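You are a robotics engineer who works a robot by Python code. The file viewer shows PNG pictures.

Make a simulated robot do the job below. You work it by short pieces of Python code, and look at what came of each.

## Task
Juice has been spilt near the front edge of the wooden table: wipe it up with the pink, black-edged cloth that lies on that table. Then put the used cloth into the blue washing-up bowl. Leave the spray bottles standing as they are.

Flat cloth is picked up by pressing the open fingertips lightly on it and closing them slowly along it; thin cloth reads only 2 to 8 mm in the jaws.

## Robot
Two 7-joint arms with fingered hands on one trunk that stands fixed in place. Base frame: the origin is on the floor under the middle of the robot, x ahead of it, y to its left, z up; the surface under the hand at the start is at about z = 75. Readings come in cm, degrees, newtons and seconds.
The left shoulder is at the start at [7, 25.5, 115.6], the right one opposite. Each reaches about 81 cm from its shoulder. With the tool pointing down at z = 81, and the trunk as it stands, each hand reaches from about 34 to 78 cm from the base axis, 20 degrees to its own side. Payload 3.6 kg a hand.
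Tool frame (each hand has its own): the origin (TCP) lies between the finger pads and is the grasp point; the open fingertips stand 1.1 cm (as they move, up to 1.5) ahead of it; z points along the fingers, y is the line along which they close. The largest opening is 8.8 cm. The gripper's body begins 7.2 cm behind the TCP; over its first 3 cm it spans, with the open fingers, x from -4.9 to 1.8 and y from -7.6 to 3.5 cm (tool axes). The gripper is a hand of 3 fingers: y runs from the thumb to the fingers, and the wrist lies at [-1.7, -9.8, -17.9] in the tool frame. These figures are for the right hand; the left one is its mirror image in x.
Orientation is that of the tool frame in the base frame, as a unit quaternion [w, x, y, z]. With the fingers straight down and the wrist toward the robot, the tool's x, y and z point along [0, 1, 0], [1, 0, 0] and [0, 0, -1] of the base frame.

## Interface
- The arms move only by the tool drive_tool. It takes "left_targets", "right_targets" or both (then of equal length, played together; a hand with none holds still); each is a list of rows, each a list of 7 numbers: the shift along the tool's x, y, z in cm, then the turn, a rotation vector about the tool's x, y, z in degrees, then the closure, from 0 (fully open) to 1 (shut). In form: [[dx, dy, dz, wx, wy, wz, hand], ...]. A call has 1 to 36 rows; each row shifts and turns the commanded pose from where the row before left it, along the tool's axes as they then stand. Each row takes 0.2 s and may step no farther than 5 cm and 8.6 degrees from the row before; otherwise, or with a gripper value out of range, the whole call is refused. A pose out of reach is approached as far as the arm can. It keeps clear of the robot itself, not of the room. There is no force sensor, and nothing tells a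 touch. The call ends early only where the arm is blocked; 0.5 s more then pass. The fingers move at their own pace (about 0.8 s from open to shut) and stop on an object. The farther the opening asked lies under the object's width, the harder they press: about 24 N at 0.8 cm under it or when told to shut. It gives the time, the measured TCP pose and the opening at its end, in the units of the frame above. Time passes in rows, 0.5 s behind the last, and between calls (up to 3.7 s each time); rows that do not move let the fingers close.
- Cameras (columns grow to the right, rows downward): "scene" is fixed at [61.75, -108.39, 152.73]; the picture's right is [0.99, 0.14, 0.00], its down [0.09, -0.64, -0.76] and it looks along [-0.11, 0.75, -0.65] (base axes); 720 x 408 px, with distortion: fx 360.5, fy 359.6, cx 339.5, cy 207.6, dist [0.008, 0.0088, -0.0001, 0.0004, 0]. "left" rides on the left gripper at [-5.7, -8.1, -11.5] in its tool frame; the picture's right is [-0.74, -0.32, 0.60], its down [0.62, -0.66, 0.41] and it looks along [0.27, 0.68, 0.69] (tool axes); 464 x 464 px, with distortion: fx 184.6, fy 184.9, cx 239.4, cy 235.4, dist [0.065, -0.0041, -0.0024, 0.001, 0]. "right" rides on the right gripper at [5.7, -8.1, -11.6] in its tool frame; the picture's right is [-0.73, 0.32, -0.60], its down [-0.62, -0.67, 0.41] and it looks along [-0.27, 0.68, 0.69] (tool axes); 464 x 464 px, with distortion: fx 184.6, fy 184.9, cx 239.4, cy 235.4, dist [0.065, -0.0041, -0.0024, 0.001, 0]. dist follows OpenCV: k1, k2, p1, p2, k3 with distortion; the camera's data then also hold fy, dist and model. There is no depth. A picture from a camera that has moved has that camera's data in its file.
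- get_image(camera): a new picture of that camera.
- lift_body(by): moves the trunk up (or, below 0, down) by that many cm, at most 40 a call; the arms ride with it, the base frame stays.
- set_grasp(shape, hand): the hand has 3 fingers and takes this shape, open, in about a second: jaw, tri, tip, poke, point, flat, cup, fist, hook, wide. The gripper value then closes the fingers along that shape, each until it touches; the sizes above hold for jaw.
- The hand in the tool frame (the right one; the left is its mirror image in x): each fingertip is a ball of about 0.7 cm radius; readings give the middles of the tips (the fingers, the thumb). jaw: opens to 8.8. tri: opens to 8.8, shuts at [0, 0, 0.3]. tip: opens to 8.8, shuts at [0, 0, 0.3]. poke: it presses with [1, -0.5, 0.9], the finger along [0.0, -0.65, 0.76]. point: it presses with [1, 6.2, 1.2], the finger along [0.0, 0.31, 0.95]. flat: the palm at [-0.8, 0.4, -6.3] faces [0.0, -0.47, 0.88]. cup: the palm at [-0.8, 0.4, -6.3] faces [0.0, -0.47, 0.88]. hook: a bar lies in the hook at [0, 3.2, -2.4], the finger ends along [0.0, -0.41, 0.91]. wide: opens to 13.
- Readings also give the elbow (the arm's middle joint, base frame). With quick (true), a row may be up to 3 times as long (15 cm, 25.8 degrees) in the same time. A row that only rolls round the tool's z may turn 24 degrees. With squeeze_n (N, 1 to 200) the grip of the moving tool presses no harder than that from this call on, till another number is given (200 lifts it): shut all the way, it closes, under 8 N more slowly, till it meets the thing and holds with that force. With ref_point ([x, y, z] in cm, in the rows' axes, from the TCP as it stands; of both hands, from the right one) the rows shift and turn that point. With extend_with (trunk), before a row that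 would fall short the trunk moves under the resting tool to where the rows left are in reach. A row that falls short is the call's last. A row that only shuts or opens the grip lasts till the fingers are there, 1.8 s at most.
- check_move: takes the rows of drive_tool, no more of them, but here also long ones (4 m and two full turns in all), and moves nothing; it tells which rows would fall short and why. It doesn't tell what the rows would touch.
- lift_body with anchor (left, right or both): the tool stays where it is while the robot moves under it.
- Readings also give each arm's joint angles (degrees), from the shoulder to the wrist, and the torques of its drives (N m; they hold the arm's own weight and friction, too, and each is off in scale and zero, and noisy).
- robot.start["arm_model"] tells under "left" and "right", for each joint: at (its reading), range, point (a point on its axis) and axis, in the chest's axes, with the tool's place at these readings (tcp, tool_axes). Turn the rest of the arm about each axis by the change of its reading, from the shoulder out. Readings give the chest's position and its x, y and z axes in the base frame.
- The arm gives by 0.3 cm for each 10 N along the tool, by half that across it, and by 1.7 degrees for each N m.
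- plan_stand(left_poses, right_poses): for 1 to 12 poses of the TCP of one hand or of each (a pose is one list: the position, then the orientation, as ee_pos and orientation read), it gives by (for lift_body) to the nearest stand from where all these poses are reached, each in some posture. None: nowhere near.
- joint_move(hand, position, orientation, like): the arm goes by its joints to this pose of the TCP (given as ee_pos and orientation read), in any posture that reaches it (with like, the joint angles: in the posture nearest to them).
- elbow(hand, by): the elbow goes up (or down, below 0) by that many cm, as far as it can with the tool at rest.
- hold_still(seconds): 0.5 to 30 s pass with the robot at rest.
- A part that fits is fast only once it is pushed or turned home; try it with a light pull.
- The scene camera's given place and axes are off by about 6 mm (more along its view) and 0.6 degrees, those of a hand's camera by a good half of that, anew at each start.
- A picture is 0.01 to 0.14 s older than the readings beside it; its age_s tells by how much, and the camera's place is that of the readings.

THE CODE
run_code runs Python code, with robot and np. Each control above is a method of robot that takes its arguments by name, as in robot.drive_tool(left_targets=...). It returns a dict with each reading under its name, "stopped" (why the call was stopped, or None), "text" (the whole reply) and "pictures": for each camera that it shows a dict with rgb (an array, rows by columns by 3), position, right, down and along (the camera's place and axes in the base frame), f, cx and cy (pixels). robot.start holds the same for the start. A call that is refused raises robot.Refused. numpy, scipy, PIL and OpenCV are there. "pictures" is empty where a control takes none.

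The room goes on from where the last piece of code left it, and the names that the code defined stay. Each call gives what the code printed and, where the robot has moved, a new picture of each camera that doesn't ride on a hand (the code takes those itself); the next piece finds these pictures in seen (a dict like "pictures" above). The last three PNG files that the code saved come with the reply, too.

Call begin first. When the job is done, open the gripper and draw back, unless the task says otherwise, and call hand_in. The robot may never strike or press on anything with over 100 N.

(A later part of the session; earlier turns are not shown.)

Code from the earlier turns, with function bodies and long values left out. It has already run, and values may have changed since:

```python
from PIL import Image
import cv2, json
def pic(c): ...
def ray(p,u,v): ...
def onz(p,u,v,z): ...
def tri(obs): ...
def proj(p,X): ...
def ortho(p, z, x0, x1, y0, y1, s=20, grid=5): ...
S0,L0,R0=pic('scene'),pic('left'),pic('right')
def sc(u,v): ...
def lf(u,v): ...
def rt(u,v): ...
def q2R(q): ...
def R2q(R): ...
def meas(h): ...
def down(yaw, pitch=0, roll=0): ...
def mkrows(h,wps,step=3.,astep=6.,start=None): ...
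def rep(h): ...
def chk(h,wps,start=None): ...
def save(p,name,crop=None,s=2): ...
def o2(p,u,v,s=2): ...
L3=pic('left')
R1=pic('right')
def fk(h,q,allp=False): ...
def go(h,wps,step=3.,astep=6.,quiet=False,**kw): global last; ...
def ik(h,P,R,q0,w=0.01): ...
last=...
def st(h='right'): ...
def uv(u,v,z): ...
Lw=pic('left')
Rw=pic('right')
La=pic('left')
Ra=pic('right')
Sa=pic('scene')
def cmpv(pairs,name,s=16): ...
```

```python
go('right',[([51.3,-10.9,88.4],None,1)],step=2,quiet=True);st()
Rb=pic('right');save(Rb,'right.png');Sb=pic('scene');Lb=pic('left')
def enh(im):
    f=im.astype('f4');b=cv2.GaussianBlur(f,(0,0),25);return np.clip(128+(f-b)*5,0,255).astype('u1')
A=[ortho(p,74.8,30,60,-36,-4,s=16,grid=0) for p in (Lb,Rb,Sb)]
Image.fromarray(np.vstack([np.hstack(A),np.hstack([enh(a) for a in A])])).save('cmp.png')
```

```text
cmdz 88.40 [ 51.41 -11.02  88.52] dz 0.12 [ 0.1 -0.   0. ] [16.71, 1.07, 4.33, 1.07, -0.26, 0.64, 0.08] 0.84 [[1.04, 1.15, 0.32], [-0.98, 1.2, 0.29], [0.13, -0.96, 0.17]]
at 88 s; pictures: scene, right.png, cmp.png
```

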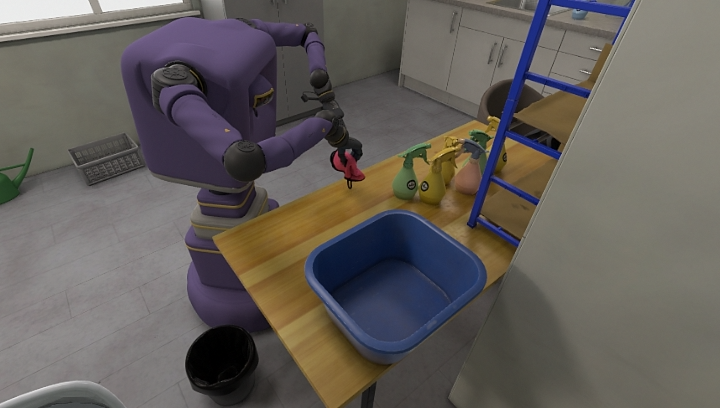

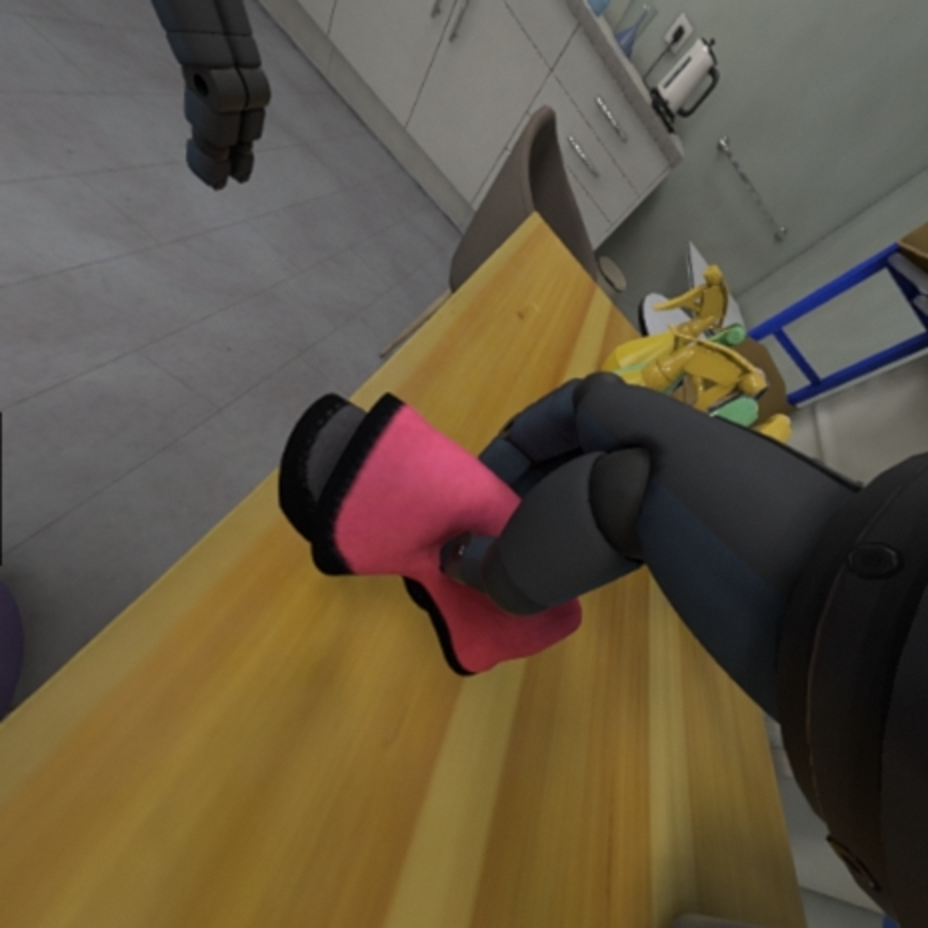

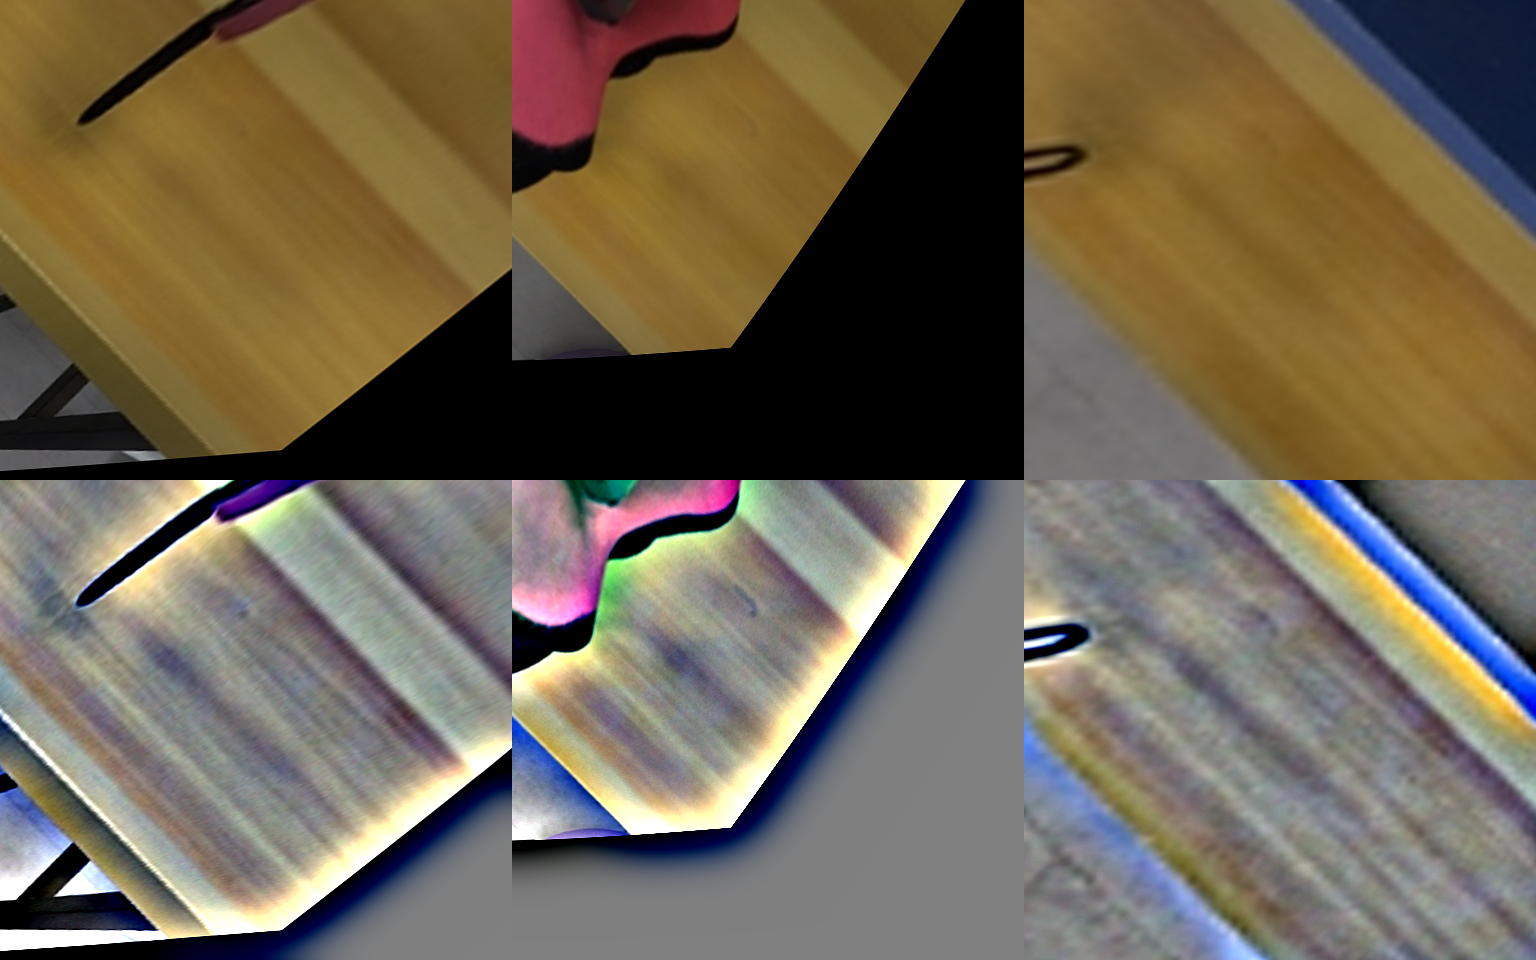

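```python
go('right',[(uv(32,49.5,85),None,1),(uv(31,49.5,79),None,1),(uv(30,49.5,77.3),None,1,4),(uv(29,49.5,76.85),None,1,3)],step=1.2,quiet=True);st()
go('right',[(uv(7,49.5,76.85),None,1)],step=0.62,quiet=True);st()
save(pic('right'),'right.png')
go('right',[(uv(7,49.5,80),None,1,4),(uv(12,48,88),None,1),([51.3,-10.9,88.4],None,1)],step=2,quiet=True);st()
def inspect():
    global Rb,Sb,Lb
    Rb=pic('right');Sb=pic('scene');Lb=pic('left')
    A=[ortho(p,74.8,30,60,-36,-4,s=16,grid=0) for p in (Lb,Rb,Sb)]
    Image.fromarray(np.vstack([np.hstack(A),np.hstack([enh(a) for a in A])])).save('cmp.png')
inspect()
```

```text
cmdz 76.85 [ 55.68 -14.41  77.24] dz 0.39 [-0.3 -0.   0. ] [13.69, 2.58, 2.02, 0.28, 0.04, -0.46, -0.07] 0.85 [[1.04, 1.15, 0.32], [-0.98, 1.2, 0.29], [0.13, -0.96, 0.17]]
cmdz 76.85 [ 40.02 -29.95  77.35] dz 0.50 [-0.3 -0.   0. ] [6.61, 5.8, 1.9, 0.54, 0.06, -0.25, -0.12] 0.84 [[1.04, 1.15, 0.32], [-0.98, 1.2, 0.29], [0.13, -0.96, 0.17]]
cmdz 88.40 [ 51.37 -10.73  88.47] dz 0.07 [ 0.1 -0.1  0.2] [16.96, 0.63, 4.29, 0.72, -0.22, 0.67, -0.07] 0.84 [[1.04, 1.15, 0.32], [-0.98, 1.2, 0.29], [0.13, -0.96, 0.17]]
at 105 s; pictures: scene, right.png, cmp.png
```

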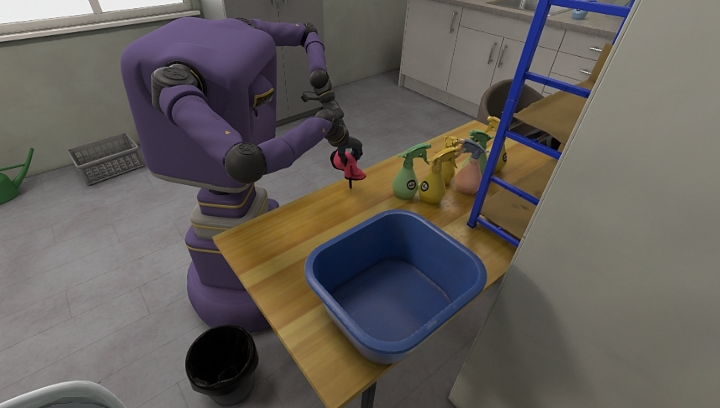

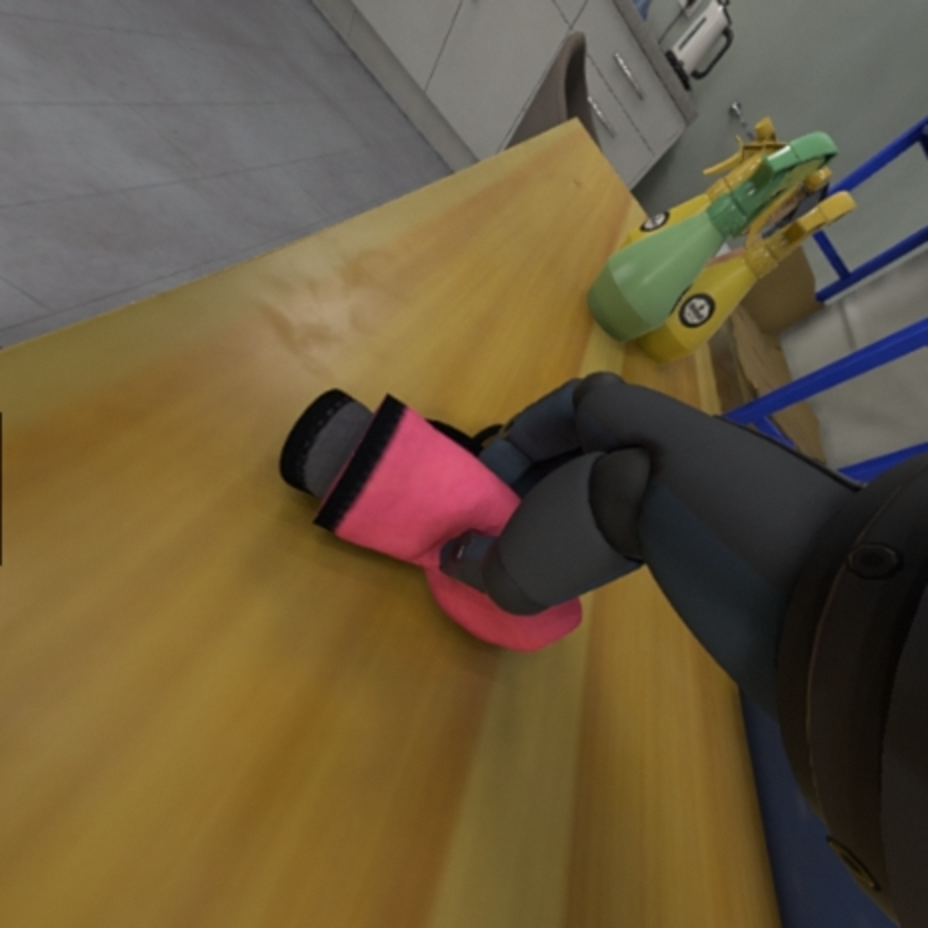

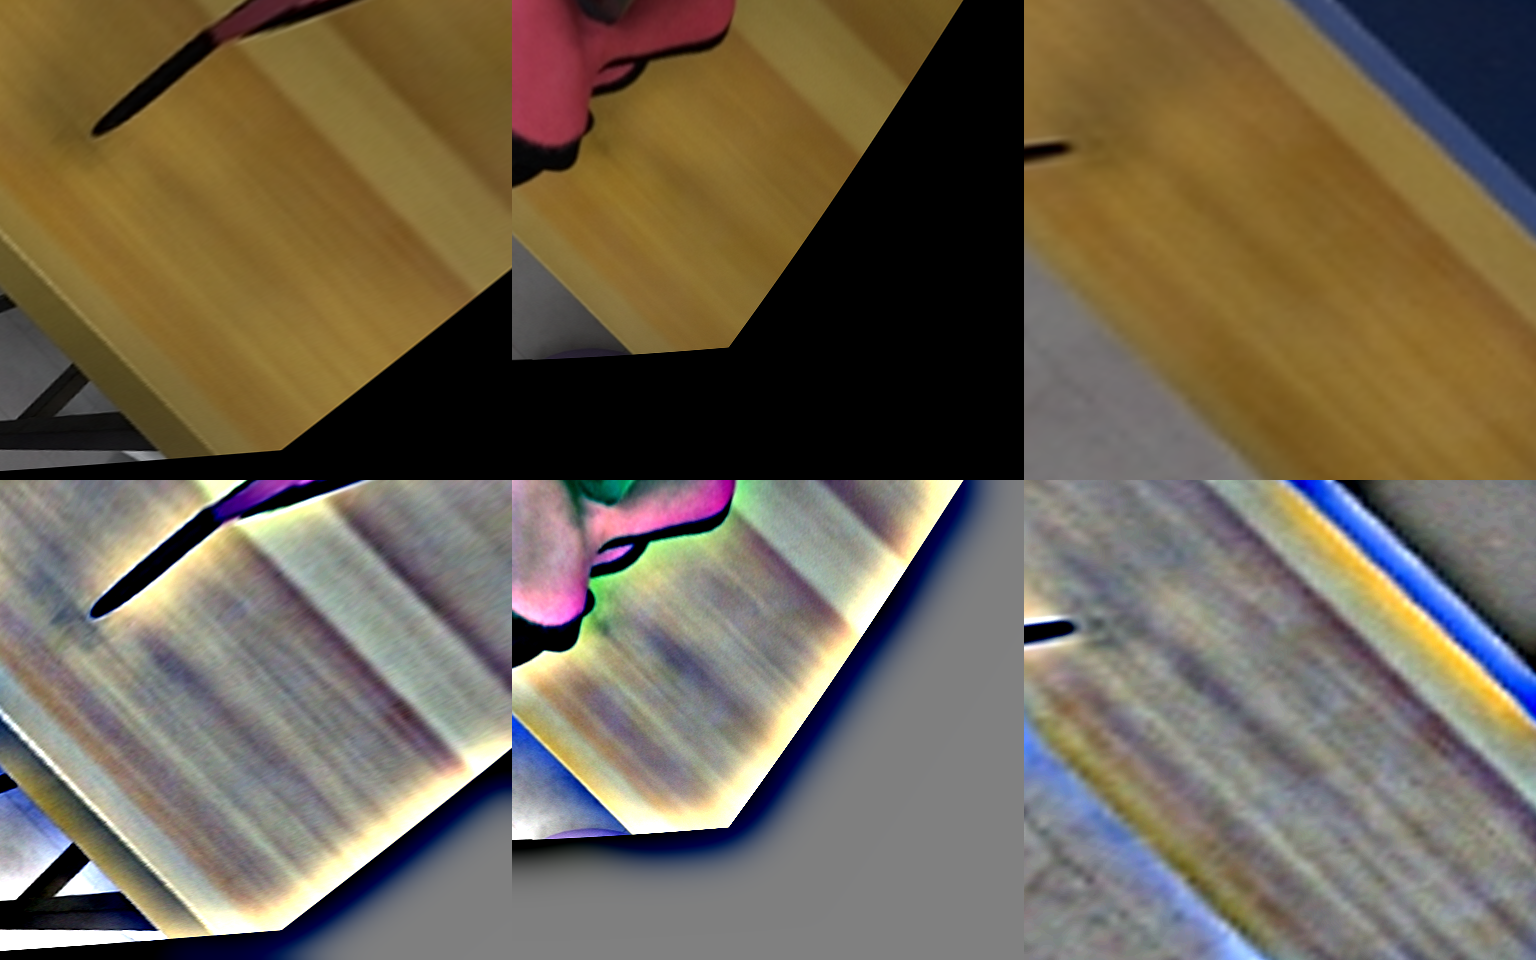

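```python
go('right',[(uv(32,42.5,85),None,1),(uv(31,42.5,79),None,1),(uv(30,42.5,77.4),None,1,4),(uv(29,42.5,76.95),None,1,3)],step=1.2,quiet=True);st()
chk('right',[(uv(8,42.5,76.95),None,1)])
go('right',[(uv(8,42.5,76.95),None,1)],step=0.62,quiet=True);st()
go('right',[(uv(8,42.5,80),None,1,4),(uv(12,45,89),None,1),([46.5,-18.5,92],None,1)],step=2,quiet=True);st()
inspect();save(Rb,'right.png')
```

```text
cmdz 76.95 [50.66 -9.34 77.41] dz 0.46 [-0.3 -0.1  0.2] [11.56, 2.14, 1.57, 1.05, 0.24, -0.63, -0.07] 0.84 [[1.04, 1.15, 0.32], [-0.98, 1.2, 0.29], [0.13, -0.96, 0.17]]
every row is in reach
right fingertips at the last pose, as now bent (base frame): [[35.9, -22.8, 76.7], [37.3, -24.2, 76.7], [35.0, -25.0, 76.8]]
cmdz 76.95 [ 35.9  -24.21  77.25] dz 0.30 [-0.4  0.   0.2] [5.85, 6.31, 1.08, 1.0, 0.23, -0.5, -0.18] 0.84 [[1.04, 1.15, 0.32], [-0.98, 1.2, 0.29], [0.13, -0.96, 0.17]]
cmdz 92.00 [ 46.48 -18.44  91.93] dz -0.07 [ 0.2 -0.1  0.2] [13.58, 1.56, 4.27, 0.65, -0.24, 0.55, 0.07] 0.84 [[1.04, 1.15, 0.32], [-0.98, 1.2, 0.29], [0.13, -0.96, 0.17]]
at 122 s; pictures: scene, cmp.png, right.png
```

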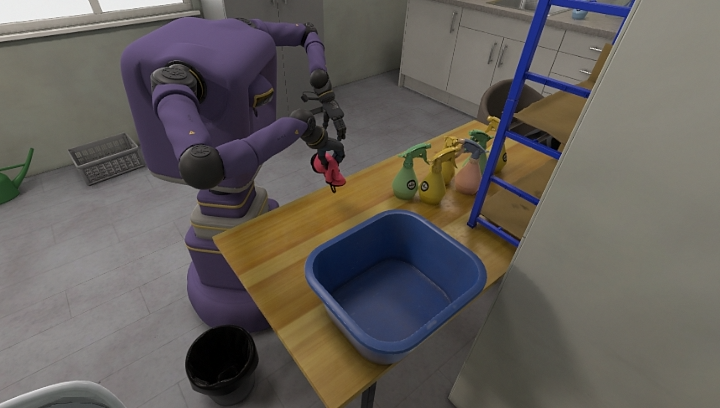

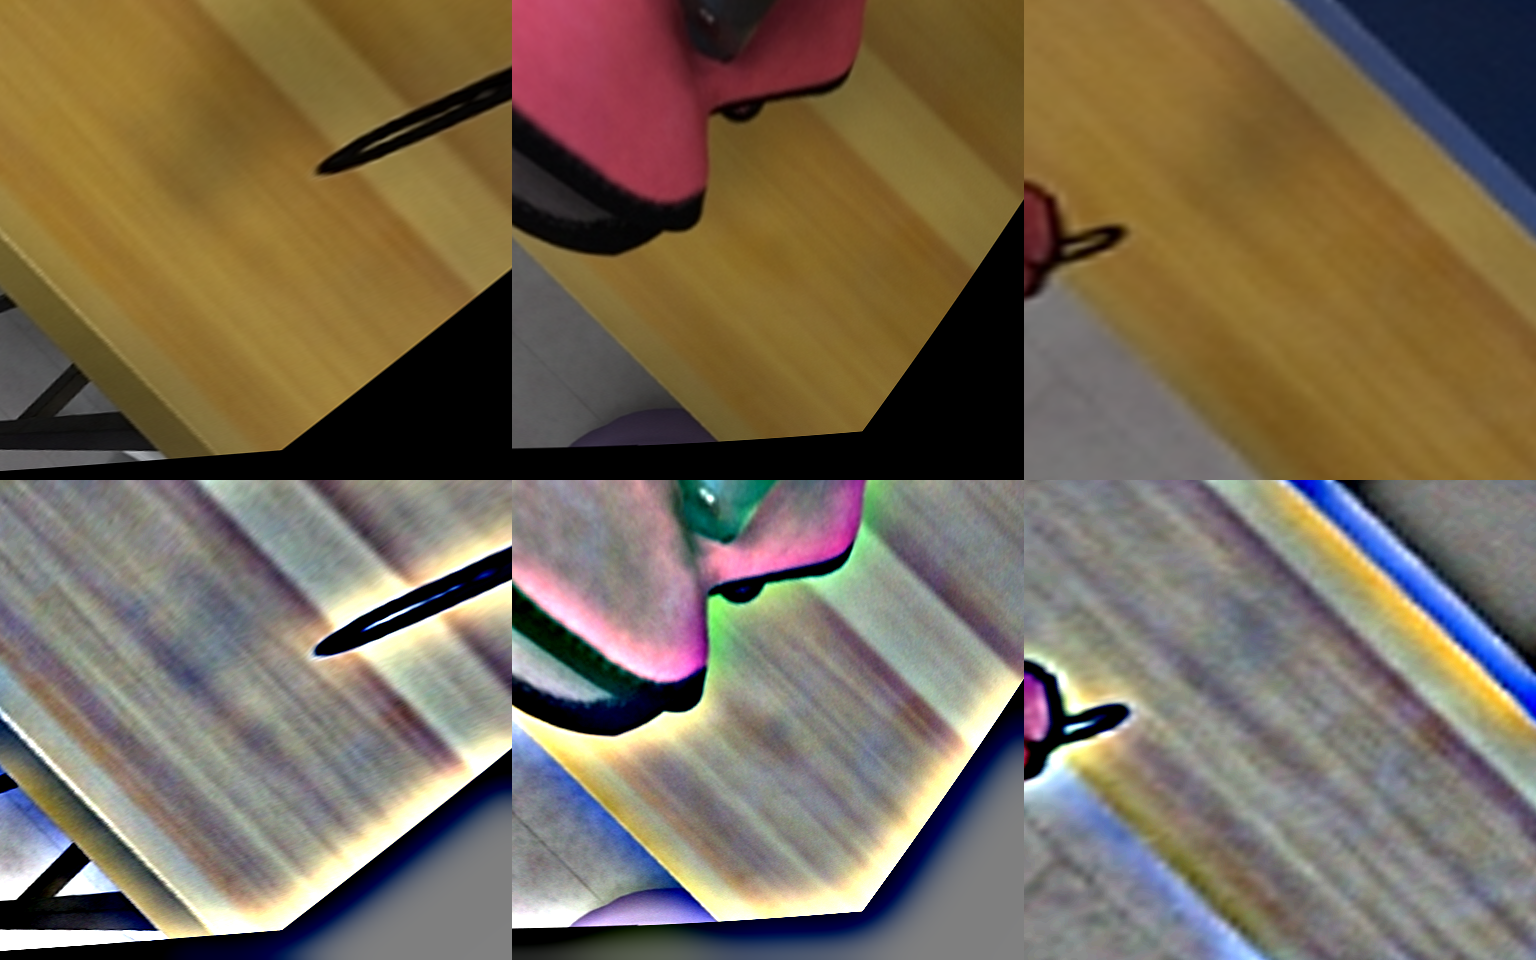

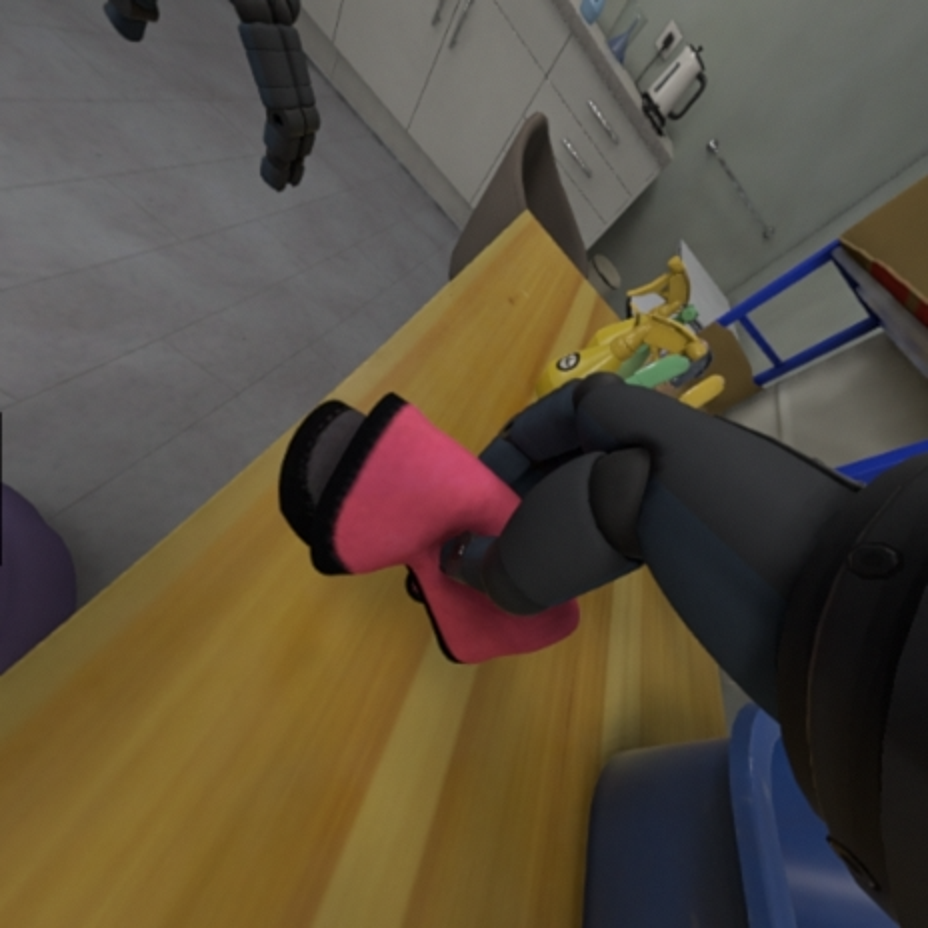

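```python
path=[([48,-22,105],down(35),1),([58,-40,105],down(10),1),([66,-53.5,105],down(-10),1)]
chk('right',path+[([66,-53.5,82],down(-10),1)])
go('right',path,step=2,astep=4);st();print(last['right_joint angles'],last['right_elbow'])
Rc=pic('right');save(Rc,'right.png');inspect()
```

```text
every row is in reach
right fingertips at the last pose, as now bent (base frame): [[67.4, -52.7, 81.7], [67.0, -54.7, 81.7], [65.1, -53.2, 81.8]]
right t 132.0 pos [ 65.87 -53.55 105.03] err [-0.13 -0.05  0.03] aerr [0.1 0.2 0. ] w 0.81 stop None
cmdz 105.00 [ 65.87 -53.55 105.03] dz 0.03 [ 0.2  0.1 -0. ] [19.23, -0.45, 3.11, 0.28, -0.17, 0.67, 0.01] 0.81 [[1.04, 1.15, 0.32], [-0.98, 1.2, 0.29], [-0.16, -0.88, 0.07]]
[99.0, 53.5, -73.5, 51.1, 75.4, -67.4, 6.4] [27.67, -48.83, 116.63]
at 133 s; pictures: scene, right.png, cmp.png
```

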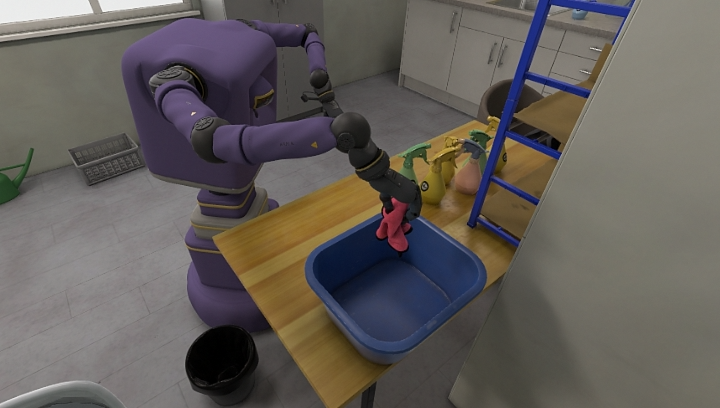

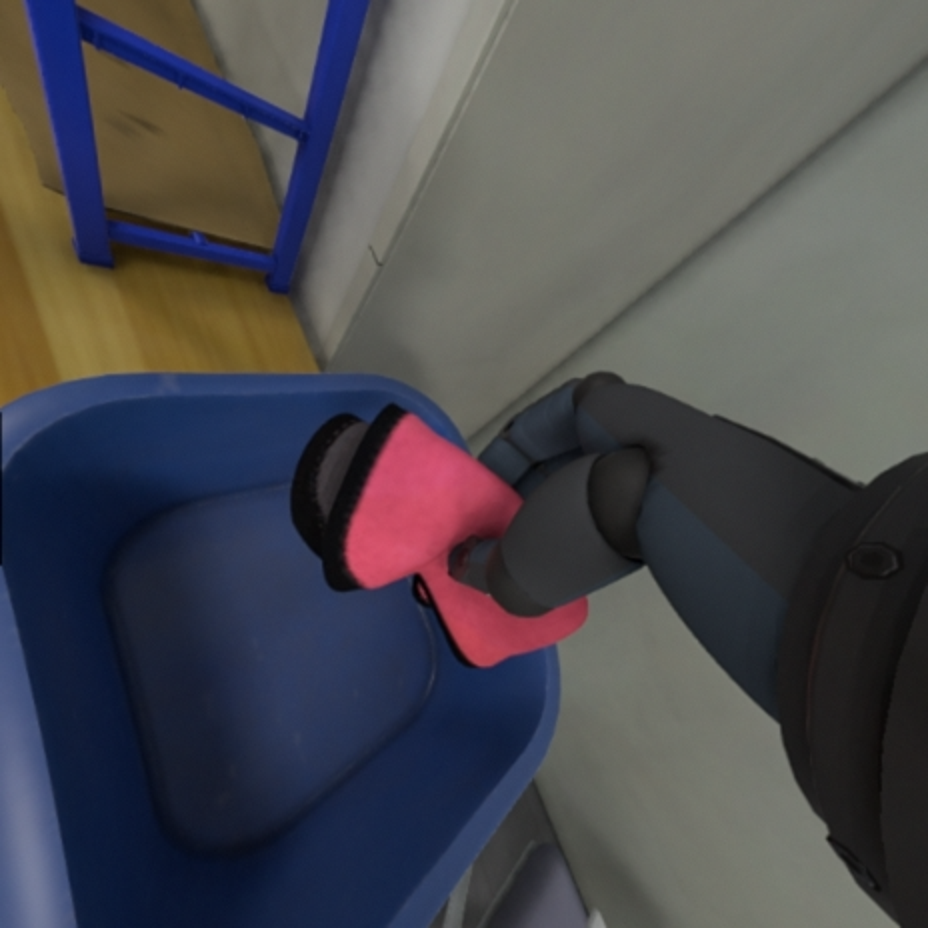

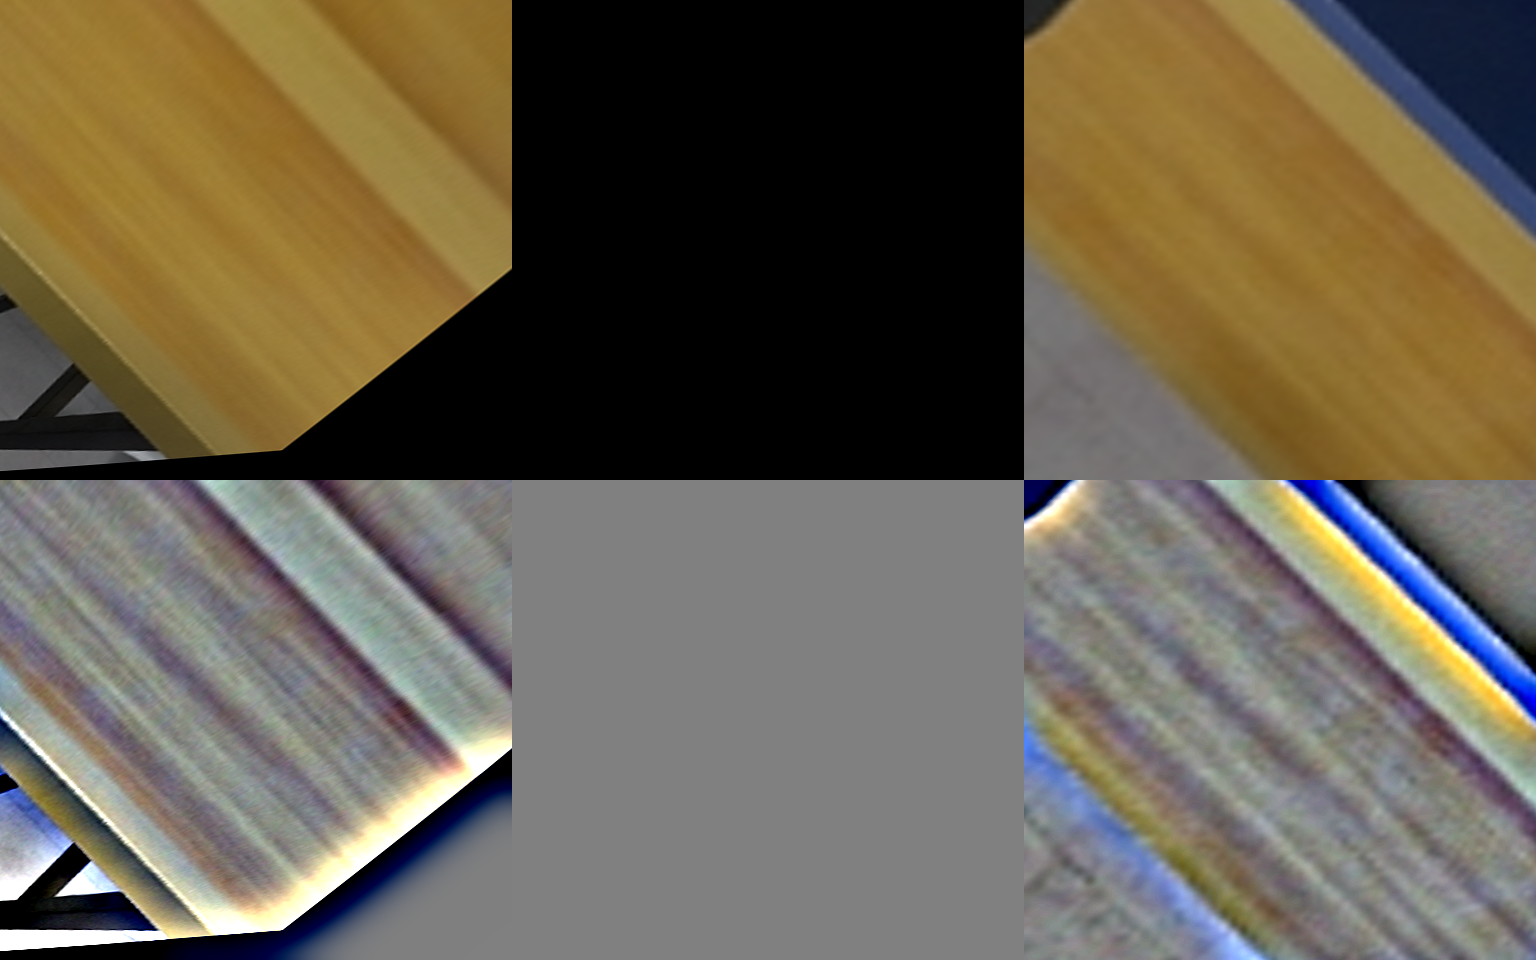

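```python
Image.fromarray(ortho(Rc,90.5,42,92,-79,-29,s=14)).save('o_right.png')
go('right',[([66.5,-54,90],down(-10),1)],step=1.5,quiet=True);st()
go('right',[([66.5,-54,82],down(-10),1)],step=0.8,quiet=True);st();print(last['right_joint angles'],last['right_elbow'])
save(pic('right'),'right.png');save(pic('scene'),'scene.png',(240,130,520,380),4)
```

```text
cmdz 90.00 [ 66.62 -54.11  90.05] dz 0.05 [ 0.3 -0.  -0. ] [18.69, 2.7, 3.26, 0.42, -0.02, 0.61, 0.07] 0.81 [[1.04, 1.15, 0.32], [-0.98, 1.2, 0.29], [-0.16, -0.88, 0.07]]
cmdz 82.00 [ 66.4  -54.    82.05] dz 0.05 [ 0.2  0.1 -0. ] [20.08, 3.76, 2.33, 0.6, -0.04, 0.61, 0.15] 0.81 [[1.04, 1.15, 0.32], [-0.98, 1.2, 0.29], [-0.16, -0.88, 0.07]]
[74.8, 45.7, -73.8, 35.9, 82.2, -40.2, -1.9] [29.65, -45.82, 106.96]
at 141 s; pictures: scene, o_right.png, right.png, scene.png
```

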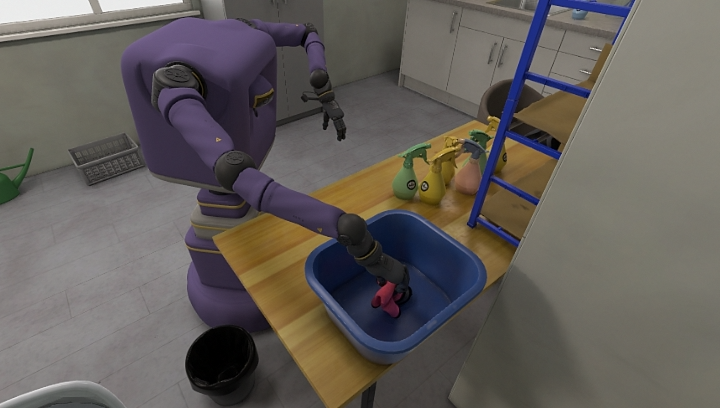

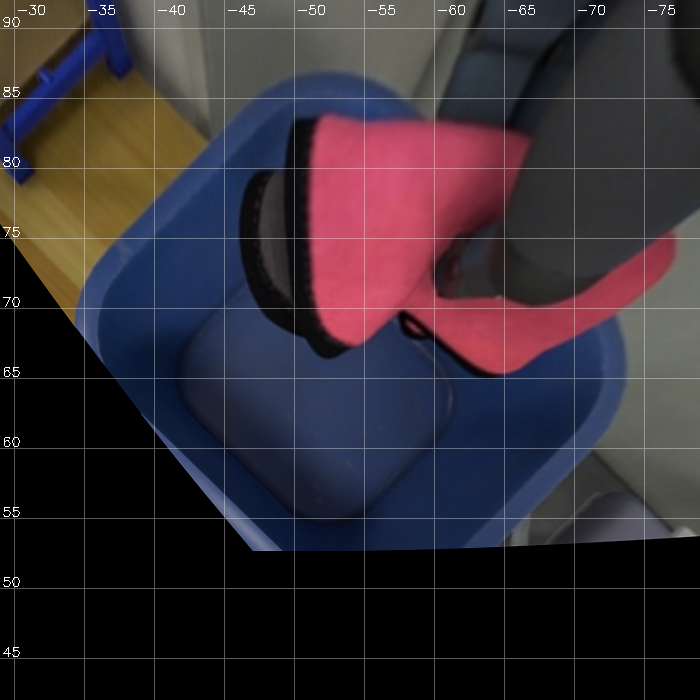

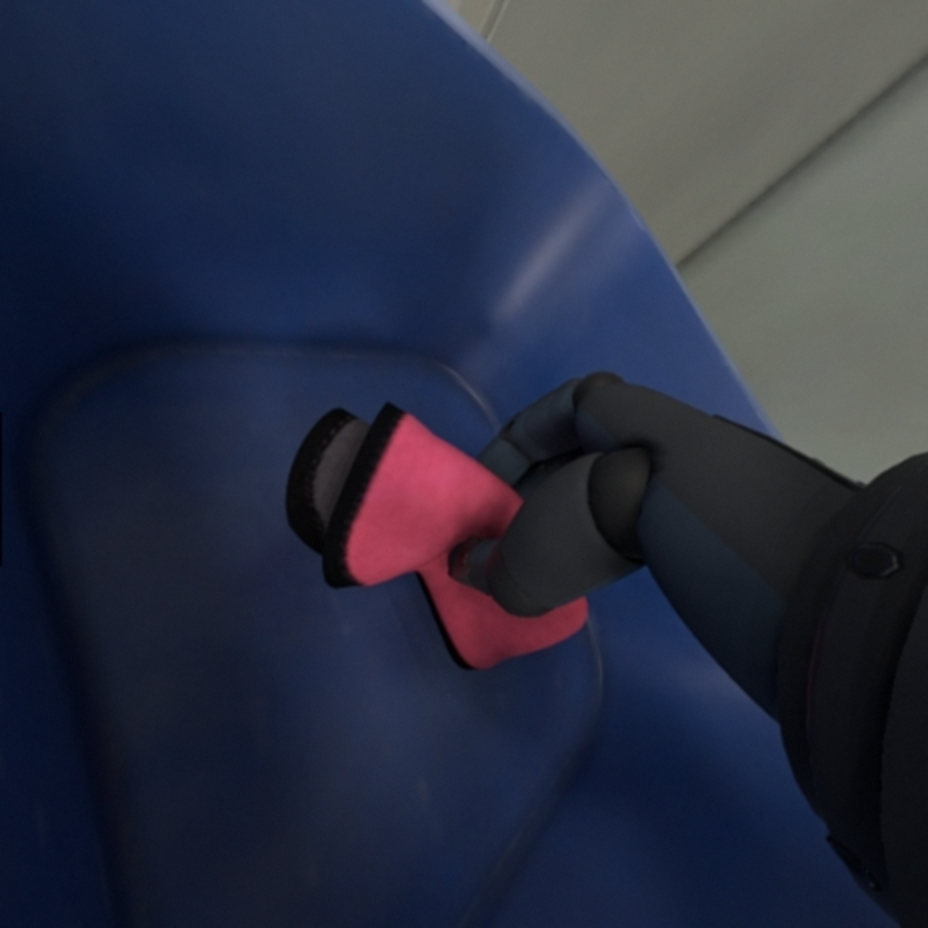

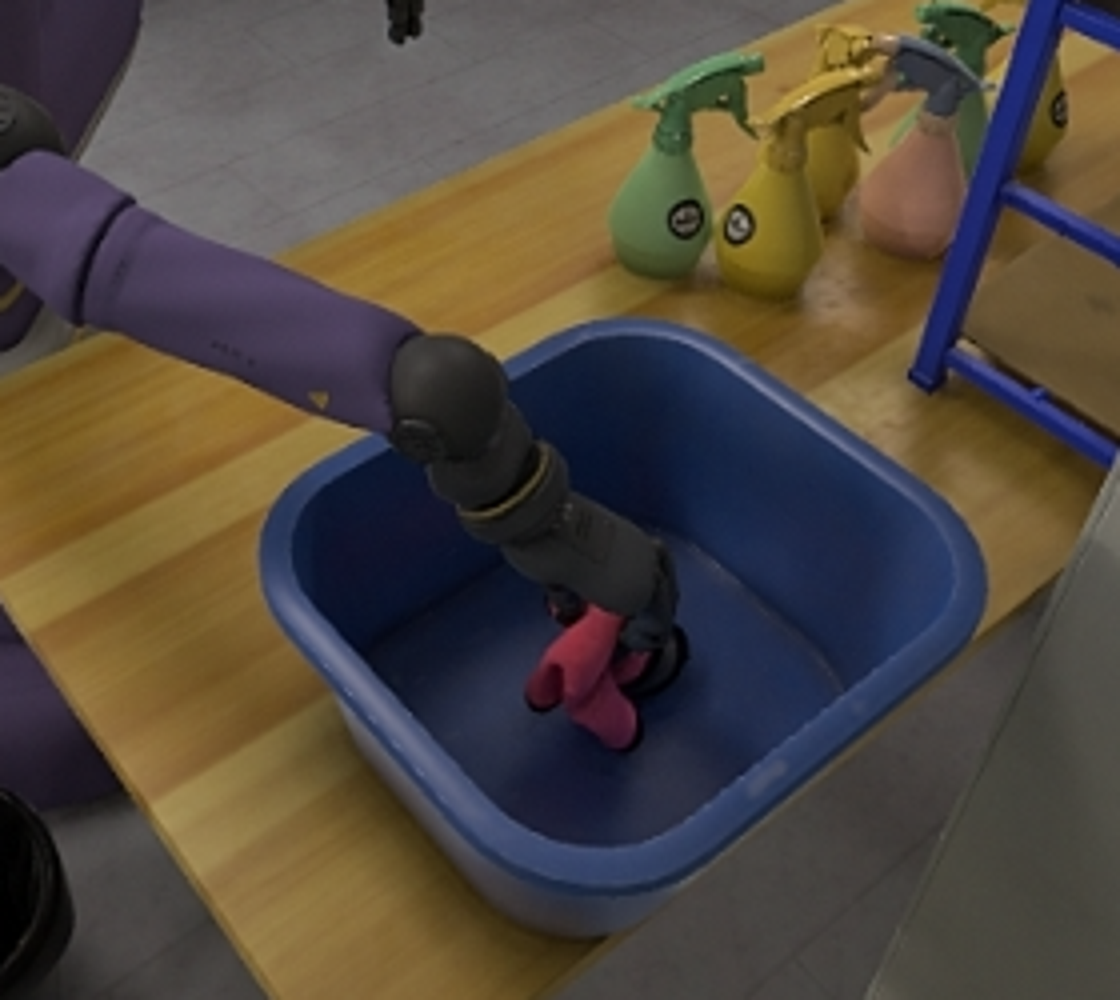

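```python
go('right',[([66.5,-54,81],None,1,2),(None,None,0,8),(None,None,0,3)],quiet=True);st()
save(pic('right'),'right0.png')
go('right',[([66.5,-54,88],None,0,6),([66,-53.5,105],None,0)],step=2,quiet=True);st()
save(pic('right'),'right.png')
```

```text
cmdz 81.00 [ 66.64 -53.88  81.14] dz 0.14 [ 0.3 -0.  -0. ] [19.42, 3.53, 2.19, 0.44, 0.07, 0.6, 0.01] 8.17 [[1.06, 5.09, 0.29], [-0.99, 5.16, 0.28], [-0.01, -5.15, 0.14]]
cmdz 105.00 [ 65.92 -53.34 105.11] dz 0.11 [ 0.2  0.1 -0. ] [18.67, -0.69, 3.14, 0.44, -0.13, 0.58, 0.06] 8.17 [[1.06, 5.09, 0.29], [-0.99, 5.16, 0.28], [-0.01, -5.15, 0.14]]
at 158 s; pictures: scene, right0.png, right.png
```

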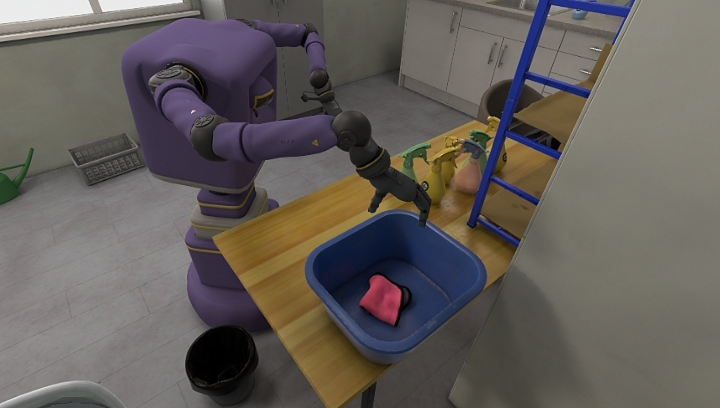

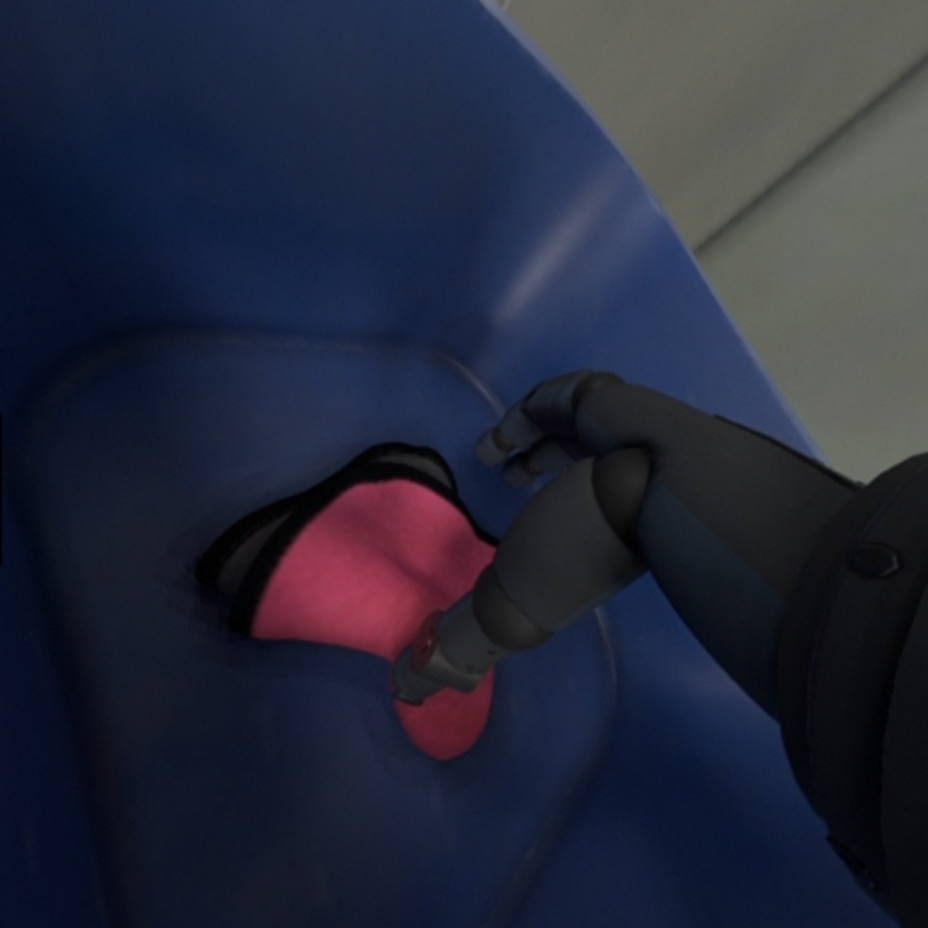

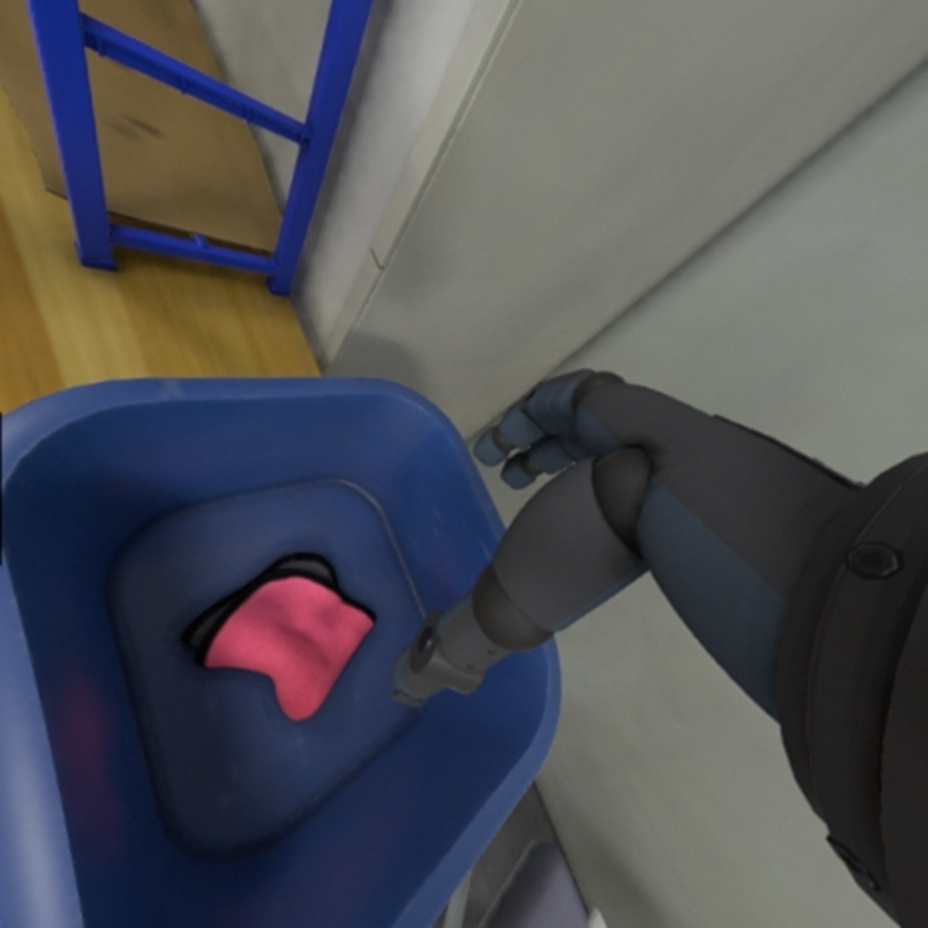

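```python
go('right',[([52,-45,110],down(0),0),([38,-40,112],down(20),0)],step=2.5)
go('left',[([42,20,105],down(-30),0)],step=2.5)
Sf=pic('scene');Rf=pic('right');save(Rf,'right.png')
a=S0['rgb'][80:400,200:560];b=Sf['rgb'][80:400,200:560]
af=a.astype('f4');bf=b.astype('f4');bf*=af.mean()/bf.mean()
d=np.clip(np.abs(af-bf)*4,0,255).astype('u1')
Image.fromarray(np.hstack([b,d])).resize((1800,800),Image.BICUBIC).save('final.png')
Image.fromarray(np.hstack([ortho(p,74.8,25,70,-45,5,s=14,grid=0) for p in (R0,Rf)])).save('cmp.png')
```

```text
right t 163.3 pos [ 38.07 -39.92 112.21] err [0.07 0.08 0.21] aerr [-0.3  0.2  0.1] w 8.17 stop None
left t 165.8 pos [ 41.89  20.25 105.2 ] err [-0.11  0.25  0.2 ] aerr [-0.2 -0.1  0. ] w 8.74 stop None
at 166 s; pictures: scene, right.png, final.png, cmp.png
```

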